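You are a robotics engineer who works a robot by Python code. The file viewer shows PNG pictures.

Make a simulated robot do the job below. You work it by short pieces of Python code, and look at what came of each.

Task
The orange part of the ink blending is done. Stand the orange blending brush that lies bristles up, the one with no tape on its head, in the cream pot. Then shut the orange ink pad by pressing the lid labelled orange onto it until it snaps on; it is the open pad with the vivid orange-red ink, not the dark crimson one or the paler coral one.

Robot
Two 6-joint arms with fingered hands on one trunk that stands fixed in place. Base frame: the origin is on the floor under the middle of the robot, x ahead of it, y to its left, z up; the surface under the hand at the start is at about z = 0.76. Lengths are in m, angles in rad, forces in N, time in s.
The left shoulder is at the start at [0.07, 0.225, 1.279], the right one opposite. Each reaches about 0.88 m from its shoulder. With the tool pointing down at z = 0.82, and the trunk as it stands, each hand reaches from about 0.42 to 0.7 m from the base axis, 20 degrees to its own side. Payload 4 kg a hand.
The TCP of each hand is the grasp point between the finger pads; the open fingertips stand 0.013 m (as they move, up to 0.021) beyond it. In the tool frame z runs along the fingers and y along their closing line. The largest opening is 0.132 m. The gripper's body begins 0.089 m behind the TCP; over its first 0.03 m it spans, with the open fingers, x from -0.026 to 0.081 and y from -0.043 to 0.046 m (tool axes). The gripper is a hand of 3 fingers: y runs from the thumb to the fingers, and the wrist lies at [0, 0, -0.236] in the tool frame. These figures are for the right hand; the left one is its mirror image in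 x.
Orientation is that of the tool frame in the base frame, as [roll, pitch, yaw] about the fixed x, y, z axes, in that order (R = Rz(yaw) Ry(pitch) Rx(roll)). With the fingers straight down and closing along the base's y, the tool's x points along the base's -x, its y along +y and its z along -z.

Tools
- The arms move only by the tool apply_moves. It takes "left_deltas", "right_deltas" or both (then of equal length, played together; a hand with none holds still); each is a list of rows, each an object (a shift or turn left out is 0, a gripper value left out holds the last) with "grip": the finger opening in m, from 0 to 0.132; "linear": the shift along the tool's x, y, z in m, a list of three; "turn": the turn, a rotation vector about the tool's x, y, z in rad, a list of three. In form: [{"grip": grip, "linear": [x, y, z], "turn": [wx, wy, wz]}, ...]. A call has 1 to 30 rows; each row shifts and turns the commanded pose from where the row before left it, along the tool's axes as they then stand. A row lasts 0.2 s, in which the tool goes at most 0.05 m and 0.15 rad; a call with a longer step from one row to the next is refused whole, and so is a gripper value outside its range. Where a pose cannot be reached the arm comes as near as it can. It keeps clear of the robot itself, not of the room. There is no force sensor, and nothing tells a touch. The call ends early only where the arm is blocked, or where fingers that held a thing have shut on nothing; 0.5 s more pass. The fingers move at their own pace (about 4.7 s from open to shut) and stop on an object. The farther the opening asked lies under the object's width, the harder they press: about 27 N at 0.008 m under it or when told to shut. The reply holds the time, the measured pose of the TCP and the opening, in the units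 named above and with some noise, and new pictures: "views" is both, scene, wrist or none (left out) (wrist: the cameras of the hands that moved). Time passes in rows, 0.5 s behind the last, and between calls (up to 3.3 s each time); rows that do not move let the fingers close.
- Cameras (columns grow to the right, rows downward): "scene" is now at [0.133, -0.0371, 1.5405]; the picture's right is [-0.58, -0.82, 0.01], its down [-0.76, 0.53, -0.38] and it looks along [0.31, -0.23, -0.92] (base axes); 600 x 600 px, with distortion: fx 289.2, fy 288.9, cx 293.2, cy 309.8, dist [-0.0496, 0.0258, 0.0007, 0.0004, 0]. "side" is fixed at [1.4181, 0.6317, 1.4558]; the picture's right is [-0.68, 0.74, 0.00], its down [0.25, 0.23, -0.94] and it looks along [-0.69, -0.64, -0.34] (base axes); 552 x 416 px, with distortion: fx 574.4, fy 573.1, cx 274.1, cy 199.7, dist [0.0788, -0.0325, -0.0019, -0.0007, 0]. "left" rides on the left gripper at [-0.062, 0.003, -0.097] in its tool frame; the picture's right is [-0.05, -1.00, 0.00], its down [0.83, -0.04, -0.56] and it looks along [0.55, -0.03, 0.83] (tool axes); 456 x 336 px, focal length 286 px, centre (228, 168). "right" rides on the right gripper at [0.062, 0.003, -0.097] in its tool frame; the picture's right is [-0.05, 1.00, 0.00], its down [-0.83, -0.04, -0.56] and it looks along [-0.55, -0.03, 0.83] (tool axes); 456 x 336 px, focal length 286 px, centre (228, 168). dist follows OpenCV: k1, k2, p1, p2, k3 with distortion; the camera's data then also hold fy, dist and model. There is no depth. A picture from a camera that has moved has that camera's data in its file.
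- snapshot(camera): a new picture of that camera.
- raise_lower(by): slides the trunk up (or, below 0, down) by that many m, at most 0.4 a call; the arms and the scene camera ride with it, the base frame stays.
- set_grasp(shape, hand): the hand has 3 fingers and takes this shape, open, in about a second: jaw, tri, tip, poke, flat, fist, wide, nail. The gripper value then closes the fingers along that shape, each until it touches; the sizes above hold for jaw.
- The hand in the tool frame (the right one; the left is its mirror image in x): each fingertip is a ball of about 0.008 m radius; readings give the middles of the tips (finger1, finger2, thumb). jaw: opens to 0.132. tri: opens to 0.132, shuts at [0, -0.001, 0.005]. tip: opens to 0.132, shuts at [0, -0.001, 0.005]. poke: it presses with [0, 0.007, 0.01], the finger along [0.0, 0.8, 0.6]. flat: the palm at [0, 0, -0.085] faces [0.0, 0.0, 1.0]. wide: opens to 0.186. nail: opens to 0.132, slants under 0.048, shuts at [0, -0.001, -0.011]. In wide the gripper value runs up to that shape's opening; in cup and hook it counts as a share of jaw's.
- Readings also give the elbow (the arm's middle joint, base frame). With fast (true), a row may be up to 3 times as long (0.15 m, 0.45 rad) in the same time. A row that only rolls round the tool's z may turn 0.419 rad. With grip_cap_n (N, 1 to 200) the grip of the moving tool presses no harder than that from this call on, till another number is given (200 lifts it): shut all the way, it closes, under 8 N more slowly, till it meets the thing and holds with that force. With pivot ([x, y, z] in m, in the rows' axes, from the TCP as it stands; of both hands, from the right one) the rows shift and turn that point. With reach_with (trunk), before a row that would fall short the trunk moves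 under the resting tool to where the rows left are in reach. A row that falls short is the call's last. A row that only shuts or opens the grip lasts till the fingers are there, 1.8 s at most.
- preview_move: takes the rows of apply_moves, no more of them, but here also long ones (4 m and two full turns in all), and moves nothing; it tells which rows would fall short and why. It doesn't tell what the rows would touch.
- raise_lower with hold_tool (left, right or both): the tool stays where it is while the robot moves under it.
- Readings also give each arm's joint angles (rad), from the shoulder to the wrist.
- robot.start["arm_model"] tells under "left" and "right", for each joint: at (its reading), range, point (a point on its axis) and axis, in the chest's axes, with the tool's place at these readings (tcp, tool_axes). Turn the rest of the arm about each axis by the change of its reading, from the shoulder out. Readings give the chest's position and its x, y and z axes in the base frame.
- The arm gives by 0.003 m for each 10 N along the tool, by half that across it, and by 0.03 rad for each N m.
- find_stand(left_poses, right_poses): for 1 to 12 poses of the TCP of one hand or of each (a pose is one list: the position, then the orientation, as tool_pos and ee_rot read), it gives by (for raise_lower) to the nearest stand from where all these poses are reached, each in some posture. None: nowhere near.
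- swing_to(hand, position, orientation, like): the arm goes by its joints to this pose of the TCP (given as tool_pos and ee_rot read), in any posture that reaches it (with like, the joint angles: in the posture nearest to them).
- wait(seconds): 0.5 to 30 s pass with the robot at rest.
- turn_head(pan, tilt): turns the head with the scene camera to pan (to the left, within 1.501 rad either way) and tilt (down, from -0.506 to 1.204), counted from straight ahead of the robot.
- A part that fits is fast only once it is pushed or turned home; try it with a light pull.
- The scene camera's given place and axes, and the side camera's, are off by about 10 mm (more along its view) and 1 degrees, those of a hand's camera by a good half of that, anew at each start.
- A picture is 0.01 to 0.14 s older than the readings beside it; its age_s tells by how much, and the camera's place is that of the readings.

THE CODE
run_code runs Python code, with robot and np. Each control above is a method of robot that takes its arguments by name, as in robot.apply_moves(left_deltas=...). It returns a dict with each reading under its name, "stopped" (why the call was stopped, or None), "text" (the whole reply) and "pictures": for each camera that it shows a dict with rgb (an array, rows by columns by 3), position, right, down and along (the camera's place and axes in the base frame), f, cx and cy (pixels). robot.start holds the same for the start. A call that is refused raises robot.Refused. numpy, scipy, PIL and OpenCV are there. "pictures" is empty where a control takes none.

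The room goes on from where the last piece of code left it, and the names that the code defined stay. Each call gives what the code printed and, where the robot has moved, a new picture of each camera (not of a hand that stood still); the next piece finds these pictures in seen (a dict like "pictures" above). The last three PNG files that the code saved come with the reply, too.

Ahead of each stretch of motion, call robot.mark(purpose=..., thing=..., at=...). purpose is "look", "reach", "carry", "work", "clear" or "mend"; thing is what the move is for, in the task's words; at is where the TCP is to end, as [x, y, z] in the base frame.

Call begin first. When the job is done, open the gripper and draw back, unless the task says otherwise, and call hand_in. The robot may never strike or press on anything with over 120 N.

Request:
begin()

```text
The code runs in /workdir/runs/start0.
time: 0.0
left_tool_pos: [0.6587, 0.2243, 1.0763]
left_ee_rot: [-3.14, -0.003, 3.141]
left_gripper_width: 0.1319
left_shape: jaw
left_fingertips: [[-0.0123, 0.074, 0.0045], [0.0116, 0.0741, 0.0051], [-0.0006, -0.0743, 0.0045]]
left_joint angles: [2.236, 0.0, 0.0, 1.178, 0.002, -1.04, 1.569]
left_elbow: [0.3426, 0.2252, 1.4531]
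right_tool_pos: [0.4073, -0.4617, 1.0026]
right_ee_rot: [-3.135, -0.097, -3.142]
right_gripper_width: 0.1319
right_shape: jaw
right_fingertips: [[0.0116, 0.0732, 0.0056], [-0.0128, 0.0743, 0.0048], [-0.0002, -0.0746, 0.0044]]
right_joint angles: [3.002, 1.517, 0.0, 1.943, 1.592, 1.496, 1.943]
right_elbow: [0.1029, -0.5446, 1.2888]
trunk travel left (down, up): [-0.812, 0.028]
chest position: [0.0246, 0.0006, 1.2788]
chest axes: [[0.9998, 0.0002, -0.0192], [-0.0002, 1.0, -0.0001], [0.0192, 0.0001, 0.9998]]
head pan, tilt: [-0.614, 1.162]
at 0 s; pictures: scene, right, left, side
```

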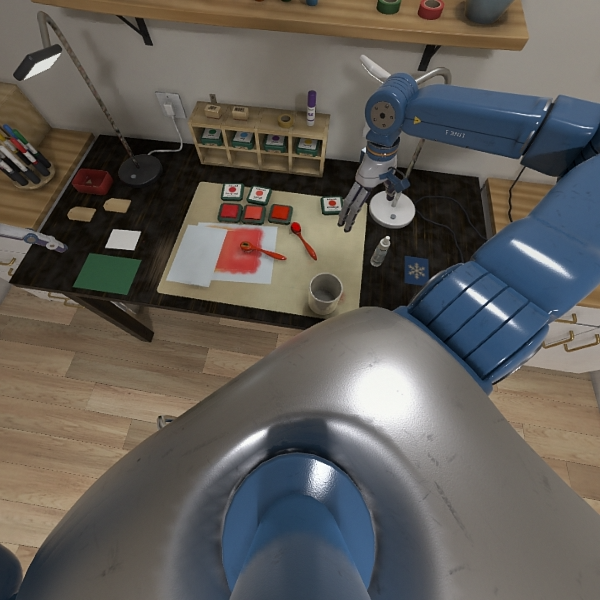

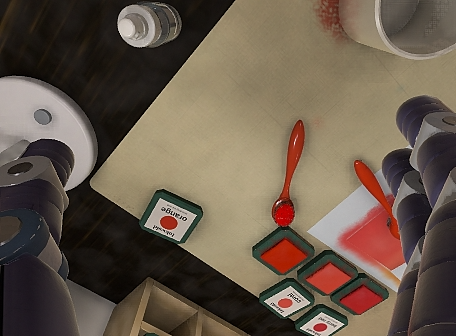

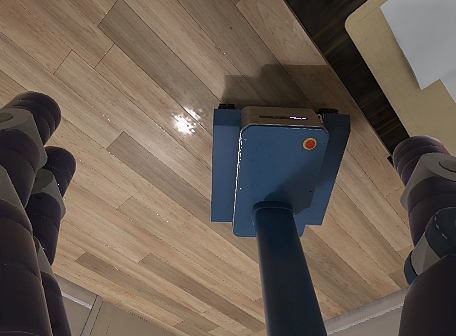

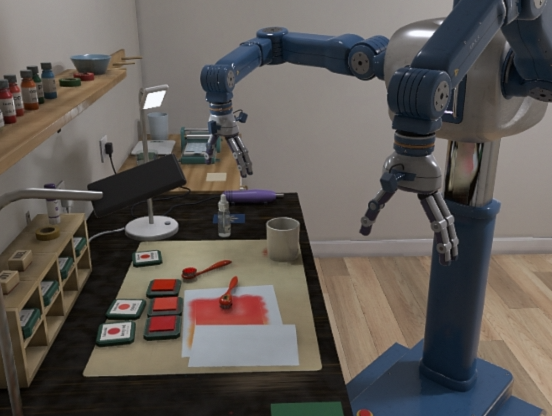

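```python
from PIL import Image
import cv2, json
S=robot.start
print(S.keys())
for k,p in S['pictures'].items():
    print(k,{a:(b if a!='rgb' else b.shape) for a,b in p.items()})
print(S['arm_model'])
def crop(p,box,sc,name):
    im=Image.fromarray(p['rgb']).crop(box)
    im=im.resize((int(im.width*sc),int(im.height*sc)),Image.LANCZOS); im.save(name)
P=S['pictures']
crop(P['scene'],(150,160,430,330),4.5,'a.png')
crop(P['right'],(0,0,456,336),3,'b.png')
crop(P['side'],(70,180,340,390),4.5,'c.png')
```

```text
dict_keys(['stopped', 'text', 'time', 'left_tool_pos', 'left_ee_rot', 'left_gripper_width', 'left_shape', 'left_fingertips', 'left_joint angles', 'left_elbow', 'right_tool_pos', 'right_ee_rot', 'right_gripper_width', 'right_shape', 'right_fingertips', 'right_joint angles', 'right_elbow', 'trunk travel left (down, up)', 'chest position', 'chest axes', 'head pan, tilt', 'pictures', 'arm_model'])
scene {'position': array([ 0.133 , -0.0371,  1.5405]), 'right': array([-0.5766, -0.817 ,  0.0112]), 'down': array([-0.7572,  0.5292, -0.3828]), 'along': array([ 0.3068, -0.2292, -0.9238]), 'f': 289.2, 'cx': 293.2, 'cy': 309.8, 'fy': 288.9, 'dist': array([-0.0496,  0.0258,  0.0007,  0.0004,  0.    ]), 'model': 'radial', 'age_s': 0.026, 'rgb': (600, 600, 3)}
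right {'position': array([ 0.3562, -0.4572,  1.1053]), 'right': array([ 0.0495,  0.9987, -0.0122]), 'down': array([ 0.8798, -0.0377,  0.4739]), 'along': array([ 0.4728, -0.0342, -0.8805]), 'f': 286.1, 'cx': 228.0, 'cy': 168.0, 'age_s': 0.034, 'rgb': (336, 456, 3)}
left {'position': array([0.7211, 0.2276, 1.1743]), 'right': array([ 5.050e-02, -9.987e-01,  4.000e-04]), 'down': array([-0.8291, -0.0417,  0.5574]), 'along': array([-0.5567, -0.0285, -0.8302]), 'f': 286.1, 'cx': 228.0, 'cy': 168.0, 'age_s': 0.022, 'rgb': (336, 456, 3)}
side {'position': array([1.4181, 0.6317, 1.4558]), 'right': array([-0.6765,  0.7365,  0.    ]), 'down': array([ 0.2528,  0.2322, -0.9392]), 'along': array([-0.6917, -0.6354, -0.3433]), 'f': 574.4, 'cx': 274.1, 'cy': 199.7, 'fy': 573.1, 'dist': array([ 0.0788, -0.0325, -0.0019, -0.0007,  0.    ]), 'model': 'radial', 'age_s': 0.053, 'rgb': (416, 552, 3)}
{'left': {'at': [2.23594, -0.00017, 0.0, 1.17827, 0.00122, -1.04022, 1.56923], 'range': [[-1.15192, 2.96706], [-0.40143, 2.56563], [0.0, 0.0], [0.03491, 2.51327], [-2.86234, 2.86234], [-2.00713, 2.00713], [-3.00197, 3.00197]], 'point': [[0.0454, 0.1548, 0.0014], [0.0454, 0.2248, 0.0014], [0.1204, 0.2248, 0.0625], [0.3143, 0.2247, 0.182], [0.418, 0.2247, 0.1603], [0.6081, 0.2247, 0.0579], [0.6101, 0.2247, 0.003]], 'axis': [[0.0, -1.0, -0.0001], [-0.6321, -0.0001, 0.7749], [0.0, 0.0, 0.0], [0.0002, 1.0, 0.0003], [-0.8805, 0.0, 0.4741], [0.0004, -1.0, 0.0009], [-0.0366, 0.0008, 0.9993]], 'slides': [False, False, False, False, False, False, False], 'tcp': [0.6167, 0.2245, -0.1783], 'tool_axes': [[-0.9993, 0.0011, -0.0366], [0.0011, 1.0, -0.0008], [0.0366, -0.0008, -0.9993]]}, 'right': {'at': [3.00284, 1.51756, 0.0, 1.9429, 1.59139, 1.49627, 1.94325], 'range': [[-1.15192, 2.96706], [-0.40143, 2.56563],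 [0.0, 0.0], [0.03491, 2.51327], [-2.86234, 2.86234], [-2.00713, 2.00713], [-3.00197, 3.00197]], 'point': [[0.0454, -0.1552, 0.0013], [0.0454, -0.2252, 0.0013], [0.0461, -0.3218, 0.0064], [0.0773, -0.5473, 0.0147], [0.182, -0.5383, 0.0017], [0.3812, -0.4599, -0.0265], [0.378, -0.4603, -0.0814]], 'axis': [[0.0, -1.0, -0.0001], [0.9929, 0.0, -0.1193], [0.0, 0.0, 0.0], [0.1191, 0.0531, 0.9915], [0.9226, 0.363, -0.1303], [-0.3643, 0.9312, 0.0147], [-0.0576, -0.0068, -0.9983]], 'slides': [False, False, False, False, False, False, False], 'tcp': [0.3675, -0.4615, -0.2624], 'tool_axes': [[-0.9983, -0.0006, 0.0576], [-0.001, 1.0, -0.0068], [-0.0576, -0.0068, -0.9983]]}}
at 0 s; pictures: a.png, b.png, c.png
```

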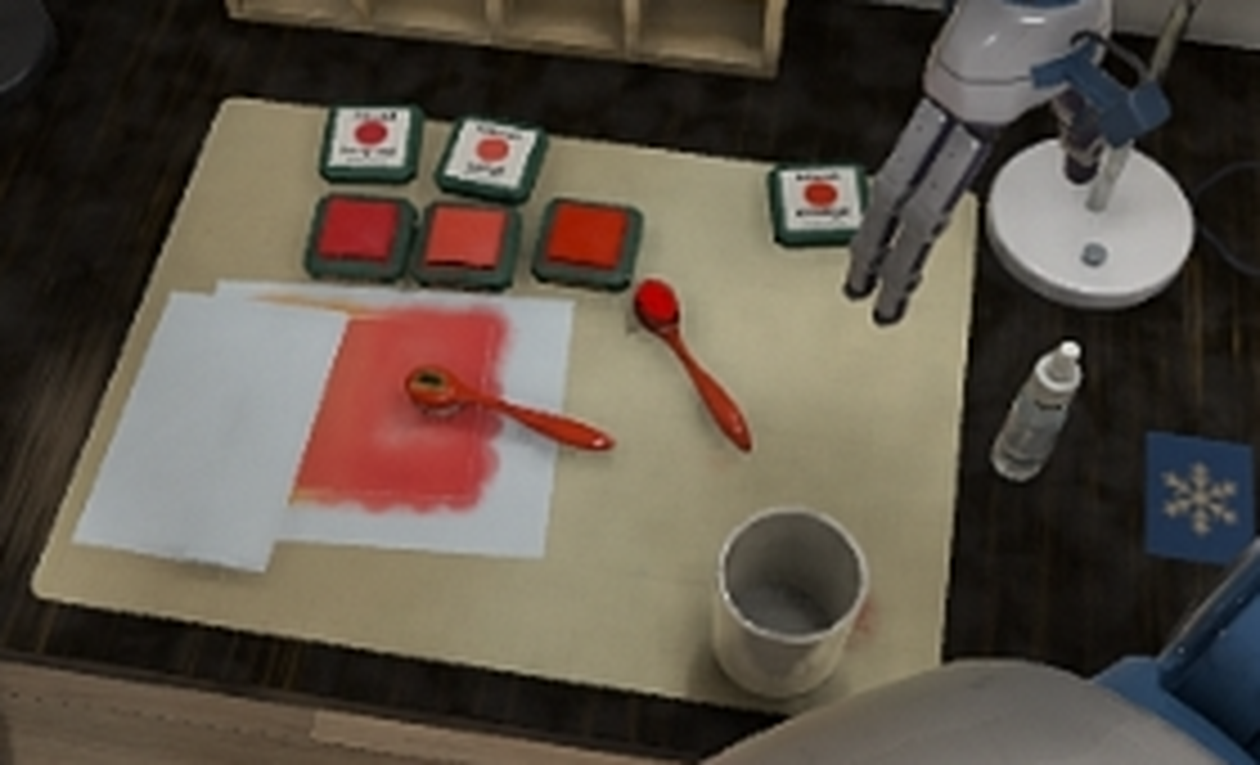

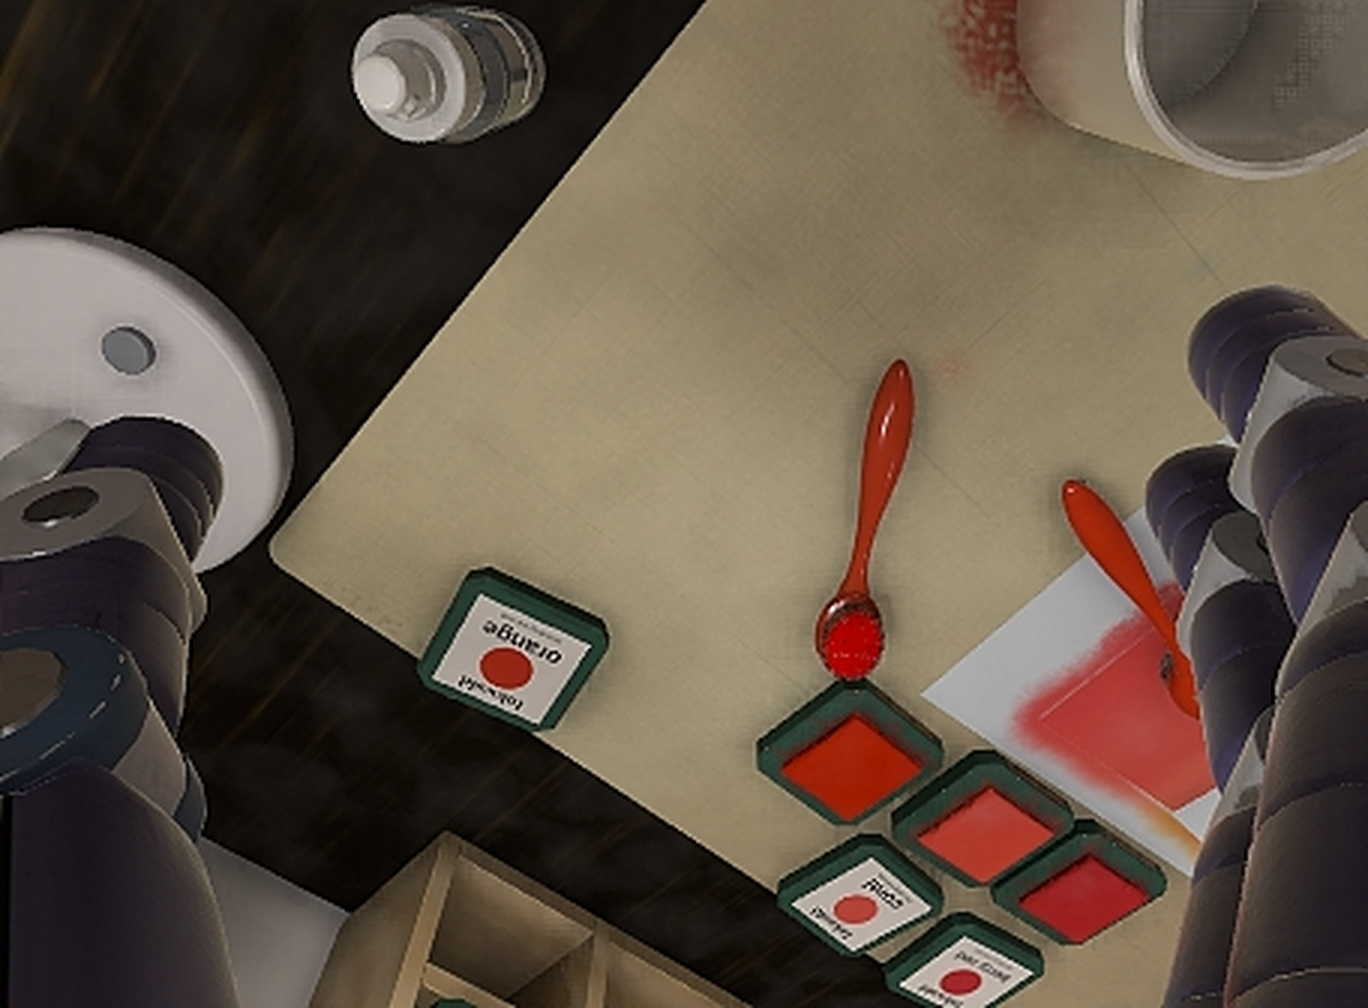

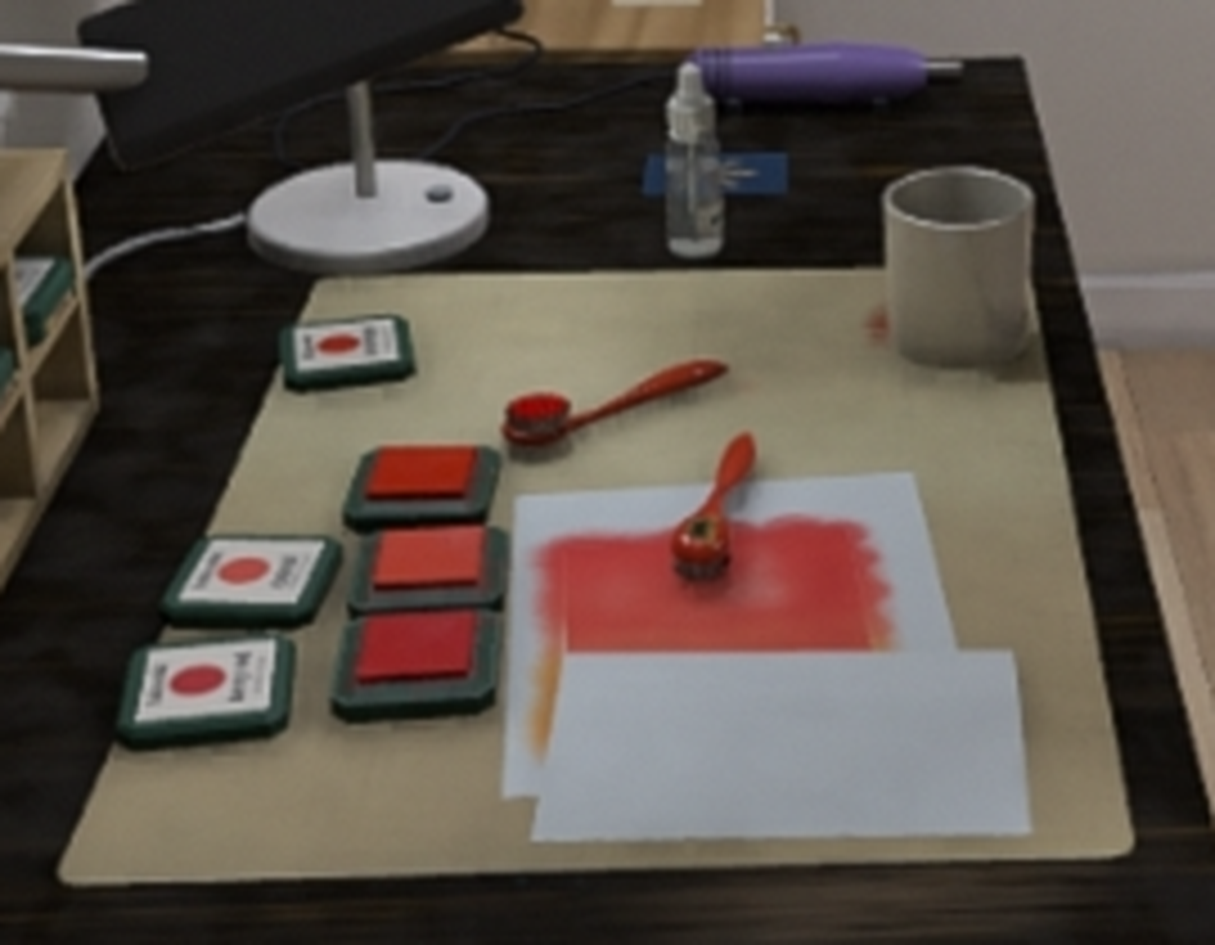

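```python
from scipy.spatial.transform import Rotation as Rot
from scipy.optimize import least_squares
from PIL import ImageDraw
def camR(p): return np.array([p['right'],p['down'],p['along']]).T
def KD(p):
    K=np.array([[p['f'],0,p['cx']],[0,p.get('fy',p['f']),p['cy']],[0,0,1.]])
    return K,np.array(p.get('dist',np.zeros(5)),float)
def ray(p,uv):
    K,D=KD(p)
    x=cv2.undistortPoints(np.array(uv,float).reshape(-1,1,2),K,D).reshape(-1,2)
    d=np.c_[x,np.ones(len(x))]@camR(p).T
    return d/np.linalg.norm(d,axis=1)[:,None]
def onz(p,uv,z):
    d=ray(p,uv); t=(z-p['position'][2])/d[:,2]
    return p['position']+d*t[:,None]
def proj(p,X):
    K,D=KD(p)
    Xc=(np.array(X,float).reshape(-1,3)-p['position'])@camR(p)
    return cv2.projectPoints(Xc,np.zeros(3),np.zeros(3),K,D)[0].reshape(-1,2)
def tri(obs):
    A=np.zeros((3,3));b=np.zeros(3)
    for p,uv in obs:
        d=ray(p,uv)[0];M=np.eye(3)-np.outer(d,d);A+=M;b+=M@p['position']
    X=np.linalg.solve(A,b)
    return X,[np.round(proj(p,X)[0]-uv,1) for p,uv in obs]
def avg(cam,n=6):
    ps=[robot.snapshot(camera=cam)['pictures'][cam] for i in range(n)]
    q=dict(ps[0]); q['rgb']=np.clip(np.mean([p['rgb'].astype(float) for p in ps],0)+.5,0,255).astype(np.uint8)
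    for k in ['position','right','down','along']: q[k]=np.mean([p[k] for p in ps],0)
    U,_,Vt=np.linalg.svd(camR(q)); R=U@Vt
    q['right'],q['down'],q['along']=R.T
    print(cam,np.std([p['position'] for p in ps],0),np.std([p['along'] for p in ps],0))
    return q
def zoom(p,box,sc,name,pts=None,lines=None,grid=10,gamma=1.0):
    a=p['rgb']
    if gamma!=1: a=(255*(a/255.)**gamma).astype(np.uint8)
    im=Image.fromarray(a).crop(box)
    im=im.resize((int(im.width*sc),int(im.height*sc)),Image.BICUBIC)
    d=ImageDraw.Draw(im)
    T=lambda u,v:((u+.5-box[0])*sc,(v+.5-box[1])*sc)
    if grid:
        for u in range((box[0]//grid+1)*grid,box[2],grid):
            x,_=T(u,0); d.line([(x,0),(x,8)],fill=(0,255,255)); d.text((x+2,8),str(u),fill=(0,255,255))
            for v in range((box[1]//grid+1)*grid,box[3],grid):
                x,y=T(u,v); d.ellipse([x-1,y-1,x+1,y+1],fill=(0,255,255))
        for v in range((box[1]//grid+1)*grid,box[3],grid):
            _,y=T(0,v); d.line([(0,y),(8,y)],fill=(0,255,255)); d.text((10,y-4),str(v),fill=(0,255,255))
    if pts is not None:
        for u,v in pts:
            x,y=T(u,v); d.line([(x-5,y),(x+5,y)],fill=(255,255,0)); d.line([(x,y-5),(x,y+5)],fill=(255,255,0))
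    if lines is not None:
        for L in lines: d.line([T(u,v) for u,v in L],fill=(255,255,0))
    im.save(name)
A0={c:avg(c,4) for c in ['scene','side','right']}
zoom(A0['scene'],(205,172,365,282),8,'a.png')
zoom(A0['side'],(85,235,245,355),8,'b.png')
zoom(A0['right'],(230,180,400,336),7,'c.png')
```

```text
scene [0. 0. 0.] [0. 0. 0.]
side [0. 0. 0.] [0. 0. 0.]
right [0. 0. 0.] [0. 0. 0.]
at 0 s; pictures: a.png, b.png, c.png
```

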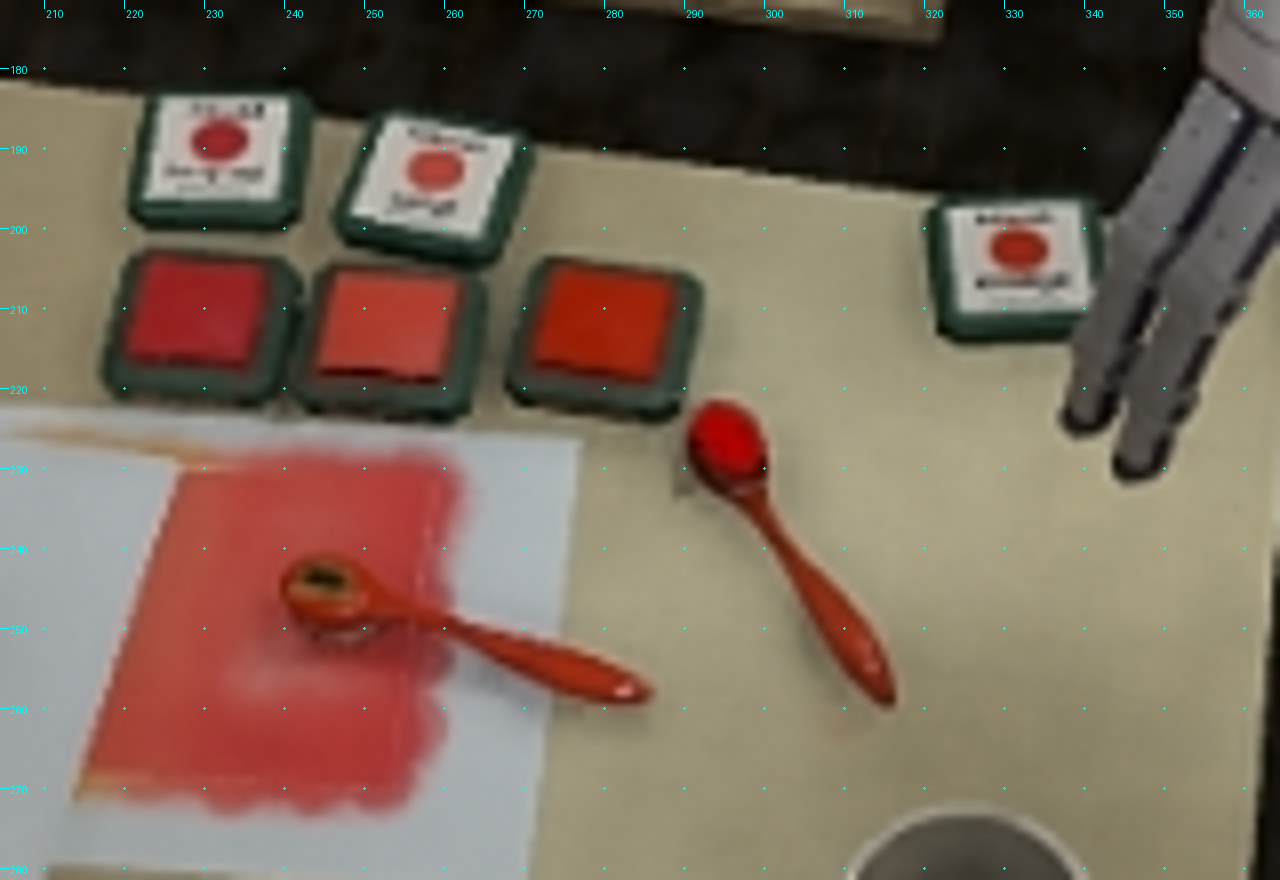

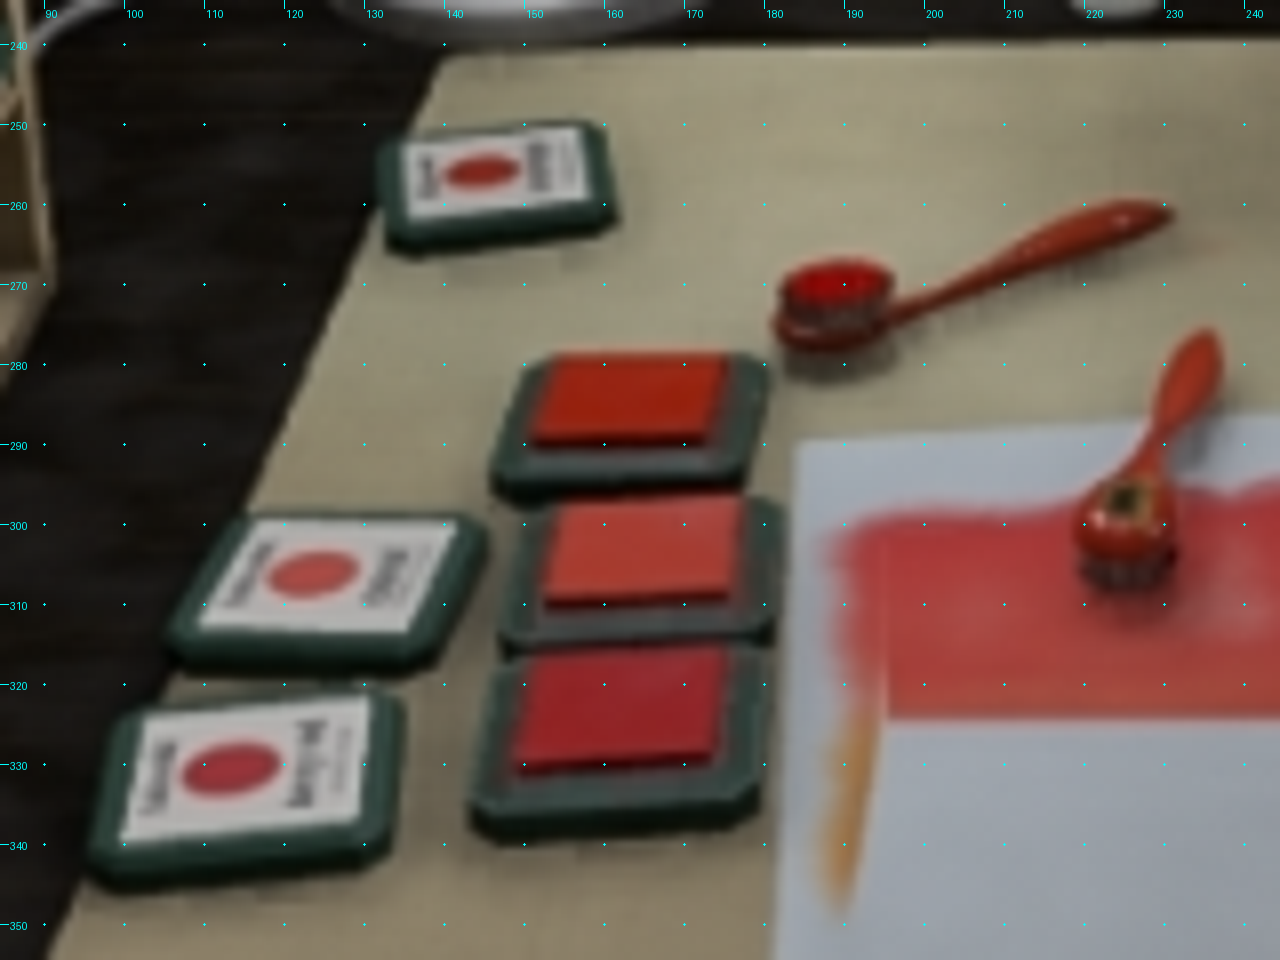

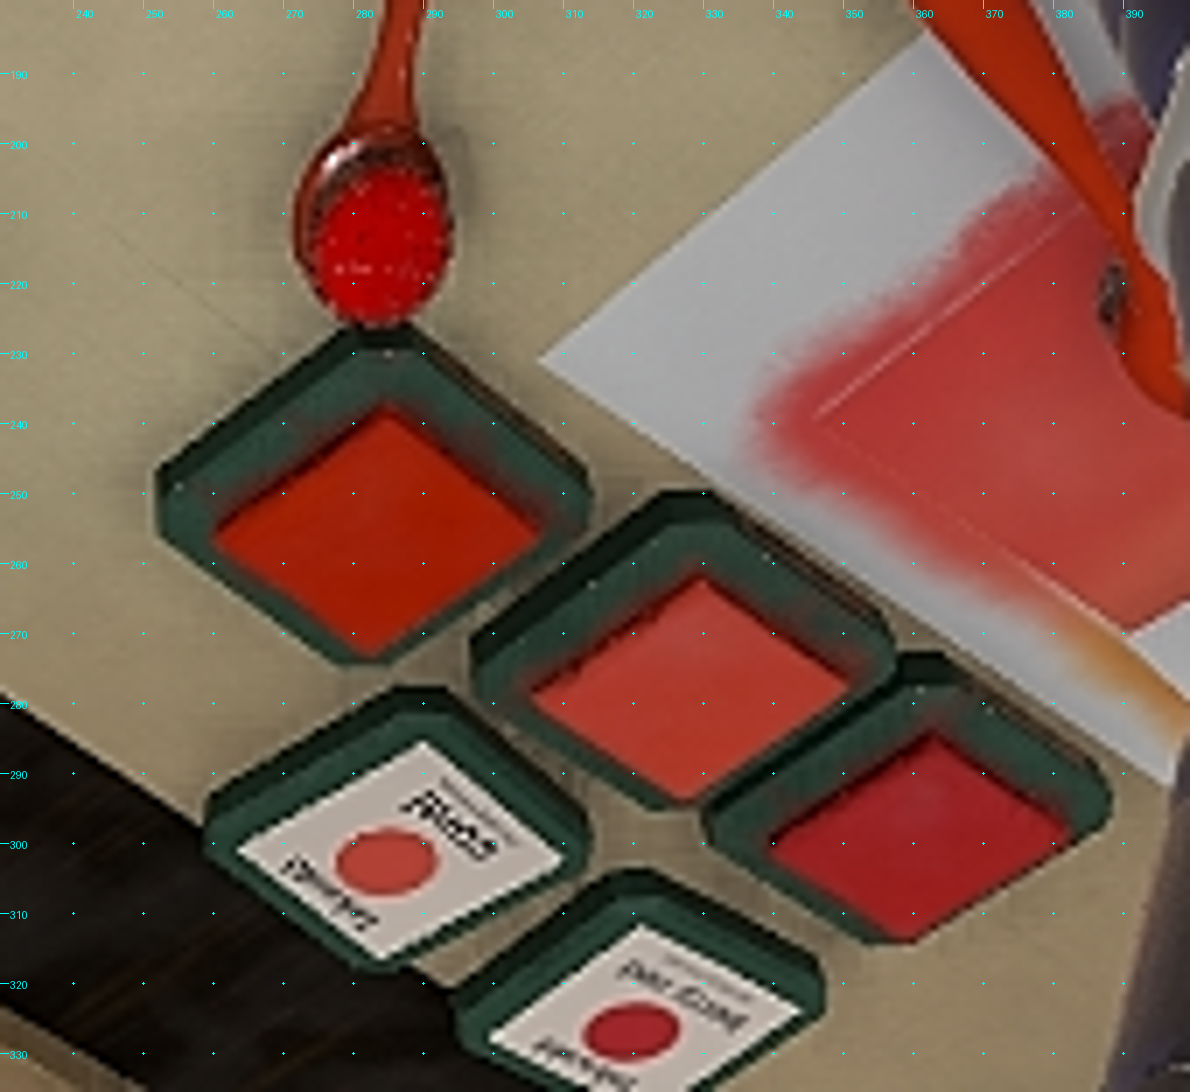

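```python
zoom(A0['right'],(80,105,320,260),5.5,'a.png')
zoom(A0['side'],(200,190,335,385),6,'b.png')
zoom(A0['scene'],(150,170,390,325),5.5,'c.png')
```

```text
at 0 s; pictures: a.png, b.png, c.png
```

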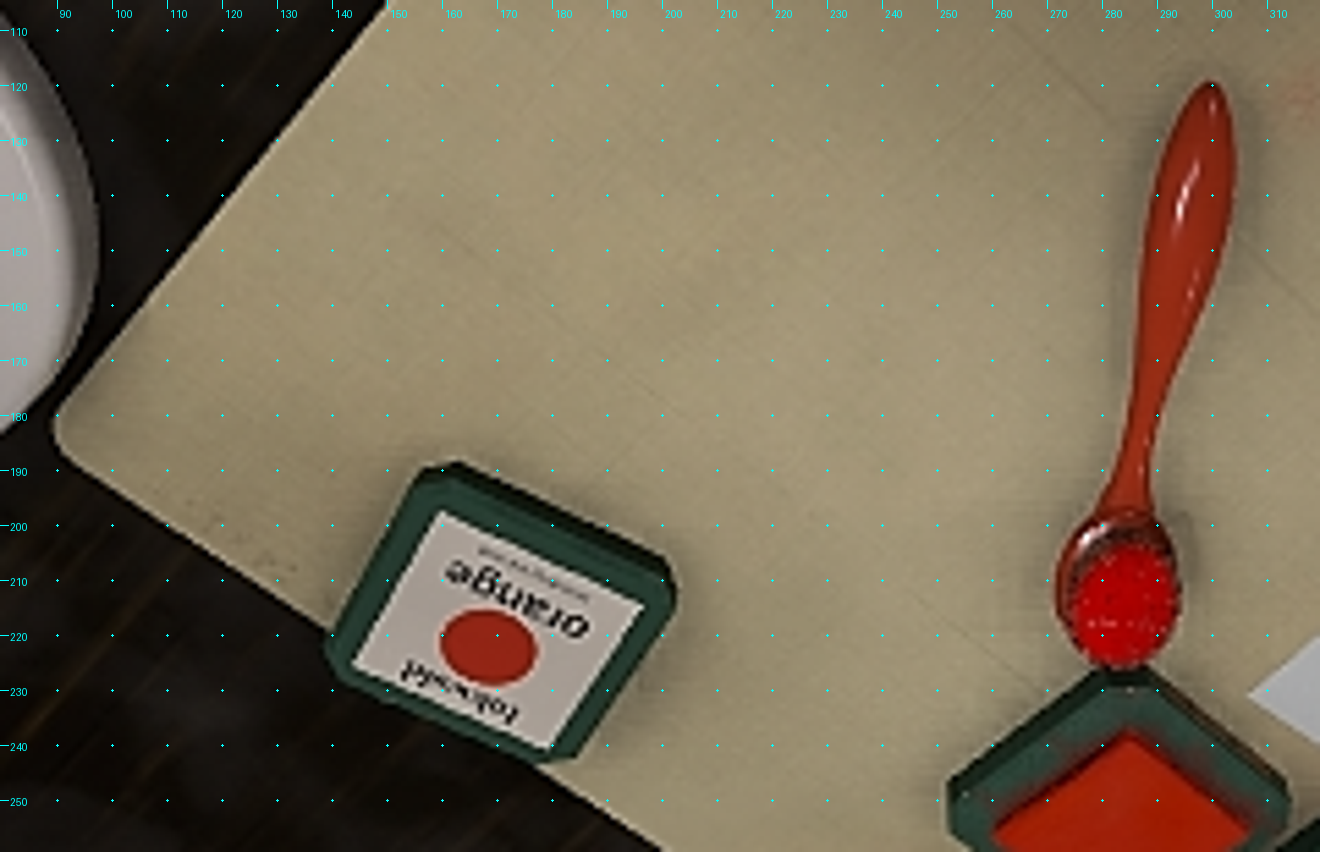

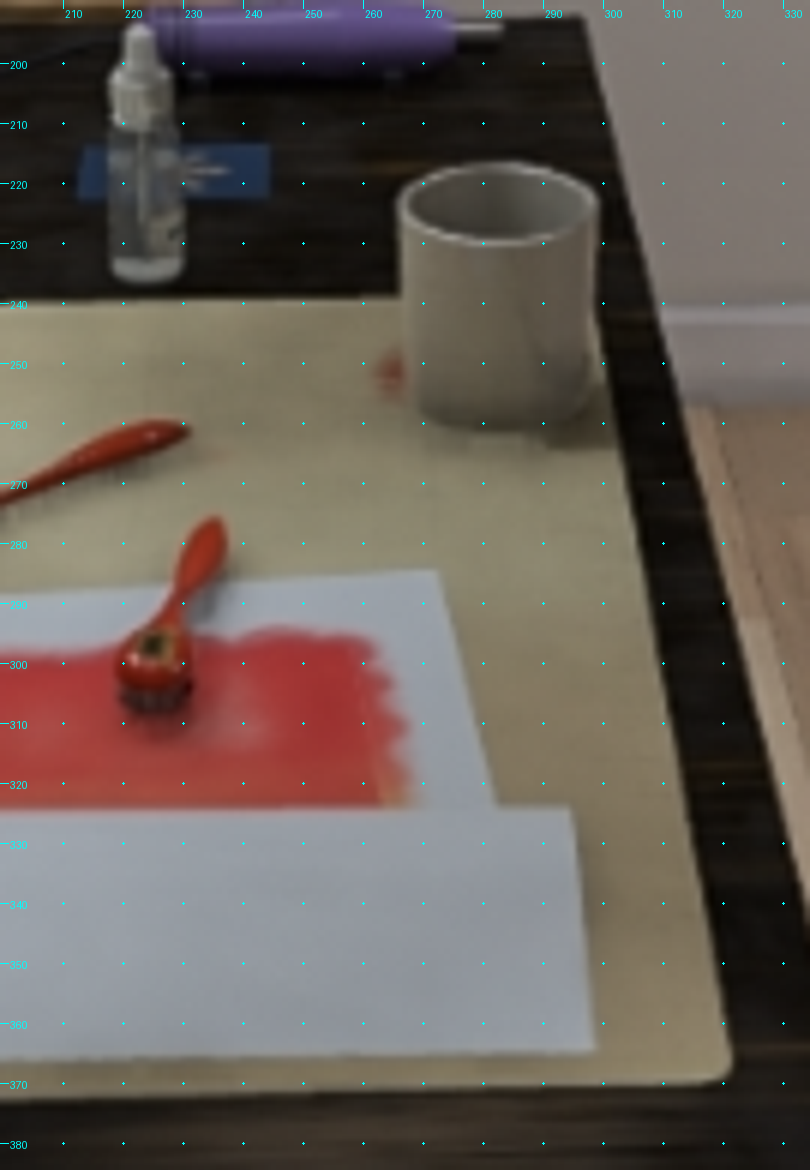

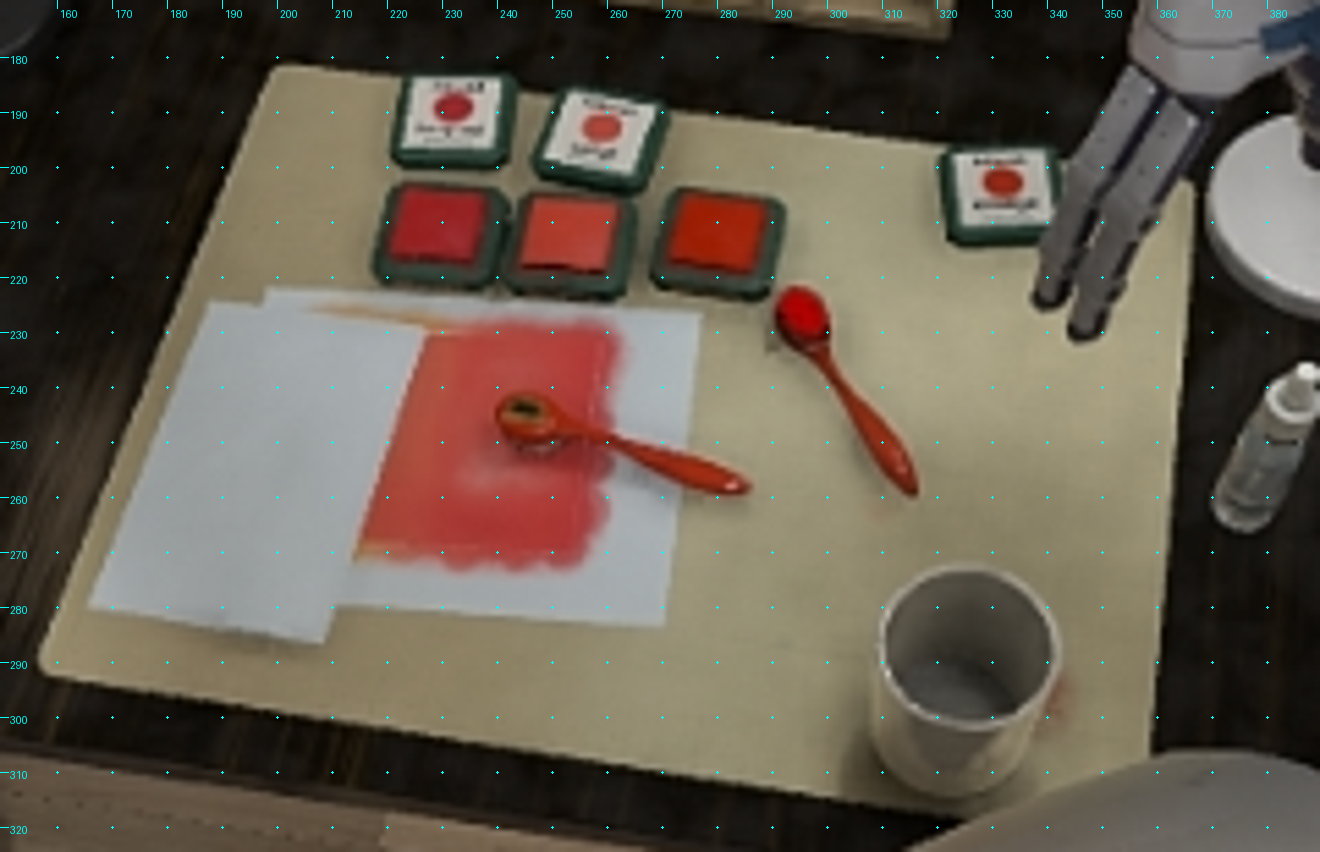

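```python
def Z(box,sc): return lambda x,y:np.array([box[0]+x/sc-.5,box[1]+y/sc-.5])
s1=Z((205,172),8); d1=Z((85,235),8); r1=Z((230,180),7); r2=Z((80,105),5.5); d2=Z((200,190),6); s2=Z((150,170),5.5); r0=Z((0,0),3); d0=Z((70,180),4.5); s0=Z((150,160),4.5)
OBS={
'berry':{'scene':s1(219,140),'side':d1(230,769),'right':r1(632,1032)},
'coral':{'scene':s1(436,171),'side':d1(313,574),'right':r1(387,862)},
'odot':{'scene':s1(1019,249),'side':d1(482,171),'right':r2(489,647)},
'pBL':{'scene':s1(555,260),'side':d1(530,434),'right':r1(369,659)},
'pBR':{'scene':s1(676,272),'side':d1(549,353),'right':r1(213,539)},
'pFR':{'scene':s1(657,372),'side':d1(727,353),'right':r1(387,413)},
'pFL':{'scene':s1(533,358),'side':d1(707,432),'right':r1(541,536)},
'paper':{'scene':s1(581,440),'side':d1(797,441),'right':r1(539,360)},
'tip':{'scene':s1(891,705),'side':d1(1174,212),'right':r2(1212,81)},
'bris':{'scene':s1(725,433),'side':d1(838,282),'right':r1(381,245)},
'tip2':{'scene':s1(653,692),'side':d1(1208,329),'right':r0(1068,481)},
'lFR':{'side':d1(582,126),'right':r2(440,510)},
'lFL':{'scene':s1(958,312),'side':d1(591,201),'right':r2(644,606)},
'lBL':{'scene':s1(946,203),'side':d1(409,220),'right':r2(552,749)},
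'lBR':{'scene':s1(1081,202),'side':d1(402,141),'right':r2(351,663)},
'paper2':{'scene':s2(665,626),'side':d2(437,570)},
'paper3':{'scene':s2(324,643),'side':d2(571,807)},
'paper4':{'scene':s2(88,607),'side':d2(595,1051)},
'paper5':{'scene':s2(209,302),'side':d0(531,840)},
'pot':{'scene':s2(969,647),'side':d2(498,203)},
'btn':{'scene':s0(1094,256),'side':d0(439,192),'right':r0(128,350)},
'spray':{'scene':s2(1307,371),'side':d2(140,29),'right':r0(378,82)},
}
for k,o in OBS.items():
    X,e=tri([(A0[c],uv) for c,uv in o.items()]); print(k,X.round(4),e)
def adj(p,x):
    q=dict(p); R=camR(p); q['position']=p['position']+R@x[:3]; R2=R@Rot.from_rotvec(x[3:]).as_matrix()
    q['right'],q['down'],q['along']=R2.T; return q
names=list(OBS); cams=['scene','side','right']
X0=np.array([tri([(A0[c],uv) for c,uv in OBS[k].items()])[0] for k in names])
def res(x):
    r=[];C={c:adj(A0[c],x[6*i:6*i+6]) for i,c in enumerate(cams)}
    X=dict(zip(names,x[18:].reshape(-1,3)))
    for k in names:
        for c,uv in OBS[k].items(): r+=list((proj(C[c],X[k])[0]-uv)/0.4)
    for i,s in enumerate([1,1,.55]):
        r+=list(x[6*i:6*i+3]/(np.array([.006,.006,.01])*s))+list(x[6*i+3:6*i+6]/(.011*s))
    zs=np.array([X[k][2] for k in names if k.startswith('paper')]); r+=list((zs-zs.mean())/.0005)
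    zs=np.array([X[k][2] for k in ['berry','coral','odot','lFR','lFL','lBL','lBR']]); r+=list((zs-zs.mean())/.0005)
    zs=np.array([X[k][2] for k in ['pFR','pFL','pBL','pBR']]); r+=list((zs-zs.mean())/.0003)
    return np.array(r)
sol=least_squares(res,np.r_[np.zeros(18),X0.ravel()],loss='soft_l1')
print(sol.x[:18].reshape(3,6).round(4),sol.cost)
XX=dict(zip(names,sol.x[18:].reshape(-1,3)))
for k in names: print(k,XX[k].round(4))
CX={c:sol.x[6*i:6*i+6] for i,c in enumerate(cams)}
C0={c:adj(A0[c],CX[c]) for c in cams}
def pose(S,h='right'): return np.array(S[h+'_tool_pos']),Rot.from_euler('xyz',S[h+'_ee_rot']).as_matrix()
tips=[]
for h in ['left','right']:
    p,R=pose(S,h); tips+=[p+R@np.array(t) for t in S[h+'_fingertips']]
zoom(C0['side'],(190,100,480,280),4.5,'a.png',pts=proj(C0['side'],tips))
zoom(C0['scene'],(320,140,440,250),8,'b.png',pts=proj(C0['scene'],tips))
zoom(C0['right'],(0,0,456,336),3,'c.png',pts=proj(C0['right'],tips[3:]),grid=20,gamma=.7)
```

```text
berry [ 0.8773 -0.3164  0.7801] [array([1.1, 0.1]), array([1.4, 1.9]), array([0.5, 3.1])]
coral [ 0.8074 -0.384   0.7802] [array([1.2, 0.2]), array([1.3, 1.8]), array([0.4, 3.6])]
odot [ 0.6244 -0.561   0.7831] [array([1.6, 1. ]), array([1.2, 1.5]), array([-0.1,  6.1])]
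pBL [ 0.7274 -0.3932  0.7889] [array([1.3, 0.8]), array([1.1, 1.5]), array([0.3, 4.7])]
pBR [ 0.6923 -0.43    0.7885] [array([1.2, 1.2]), array([1.5, 1.6]), array([-0.7,  6.1])]
pFR [ 0.6548 -0.3934  0.7884] [array([1. , 1.1]), array([1.1, 1. ]), array([-0.5,  4.8])]
pFL [ 0.6905 -0.3575  0.7883] [array([1.2, 0.7]), array([1.1, 1.3]), array([0.3, 4.3])]
paper [ 0.6565 -0.3576  0.7713] [array([1.3, 0.6]), array([1.5, 1.3]), array([-0.2,  4.6])]
tip [ 0.478  -0.3817  0.7775] [array([1.4, 1.1]), array([1.3, 0.3]), array([-0.7,  6.3])]
bris [ 0.6086 -0.3966  0.7937] [array([1.6, 1.3]), array([1. , 1.1]), array([0.2, 6.2])]
tip2 [ 0.5333 -0.3082  0.781 ] [array([1.3, 1.1]), array([1.2, 0.4]), array([-0.6,  5.5])]
lFR [ 0.576  -0.5699  0.7813] [array([1.6, 1. ]), array([-2.6,  2.9])]
lFL [ 0.6125 -0.5186  0.7825] [array([1.5, 1.1]), array([1. , 1.2]), array([-0. ,  5.8])]
lBL [ 0.6615 -0.5498  0.7826] [array([1.4, 1.4]), array([1. , 1.4]), array([-0.5,  6.3])]
lBR [ 0.6293 -0.599   0.7833] [array([1.7, 1.1]), array([1.3, 1.6]), array([-0.4,  6.7])]
paper2 [ 0.4963 -0.2209  0.7744] [array([ 0., -0.]), array([0., 0.])]
paper3 [ 0.5937 -0.0645  0.7744] [array([ 0.1, -0.1]), array([0.2, 0.1])]
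paper4 [0.6918 0.031  0.7698] [array([ 0.2, -0.4]), array([0.6, 0.2])]
paper5 [ 0.8413 -0.1205  0.7712] [array([ 0.3, -0.9]), array([1.4, 0.8])]
pot [ 0.3595 -0.3097  0.8706] [array([ 0.1, -0.2]), array([0.1, 0.1])]
btn [ 0.457  -0.6787  0.7981] [array([1.6, 1.2]), array([1.8, 1. ]), array([-0.8,  9.3])]
spray [ 0.3683 -0.5267  0.9035] [array([1.6, 1.2]), array([ 1.5, -0.1]), array([ 0.3, 14.3])]
[[ 0.0026  0.008  -0.0049 -0.0033 -0.002   0.015 ]
 [-0.0002 -0.001   0.0025 -0.007   0.004  -0.0008]
 [ 0.0001  0.0018  0.003   0.0006 -0.0004 -0.0019]] 15.969947037310678
berry [ 0.8749 -0.3167  0.7749]
coral [ 0.8047 -0.3841  0.7748]
odot [ 0.621  -0.5611  0.775 ]
pBL [ 0.7249 -0.3931  0.7819]
pBR [ 0.6885 -0.429   0.7818]
pFR [ 0.6523 -0.3924  0.7818]
pFL [ 0.6883 -0.3571  0.7818]
paper [ 0.6545 -0.3566  0.7643]
tip [ 0.4757 -0.3799  0.7675]
bris [ 0.6057 -0.3961  0.7857]
tip2 [ 0.5317 -0.306   0.7725]
lFR [ 0.5772 -0.567   0.775 ]
lFL [ 0.6092 -0.5186  0.7748]
lBL [ 0.6576 -0.5493  0.7749]
lBR [ 0.6254 -0.5991  0.775 ]
paper2 [ 0.4913 -0.2182  0.7642]
paper3 [ 0.591  -0.0611  0.7647]
paper4 [0.6912 0.0349 0.7642]
paper5 [ 0.8394 -0.1198  0.7643]
pot [ 0.352  -0.3087  0.8583]
btn [ 0.4525 -0.6814  0.7863]
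spray [ 0.3633 -0.5294  0.8899]
at 0 s; pictures: a.png, b.png, c.png
```

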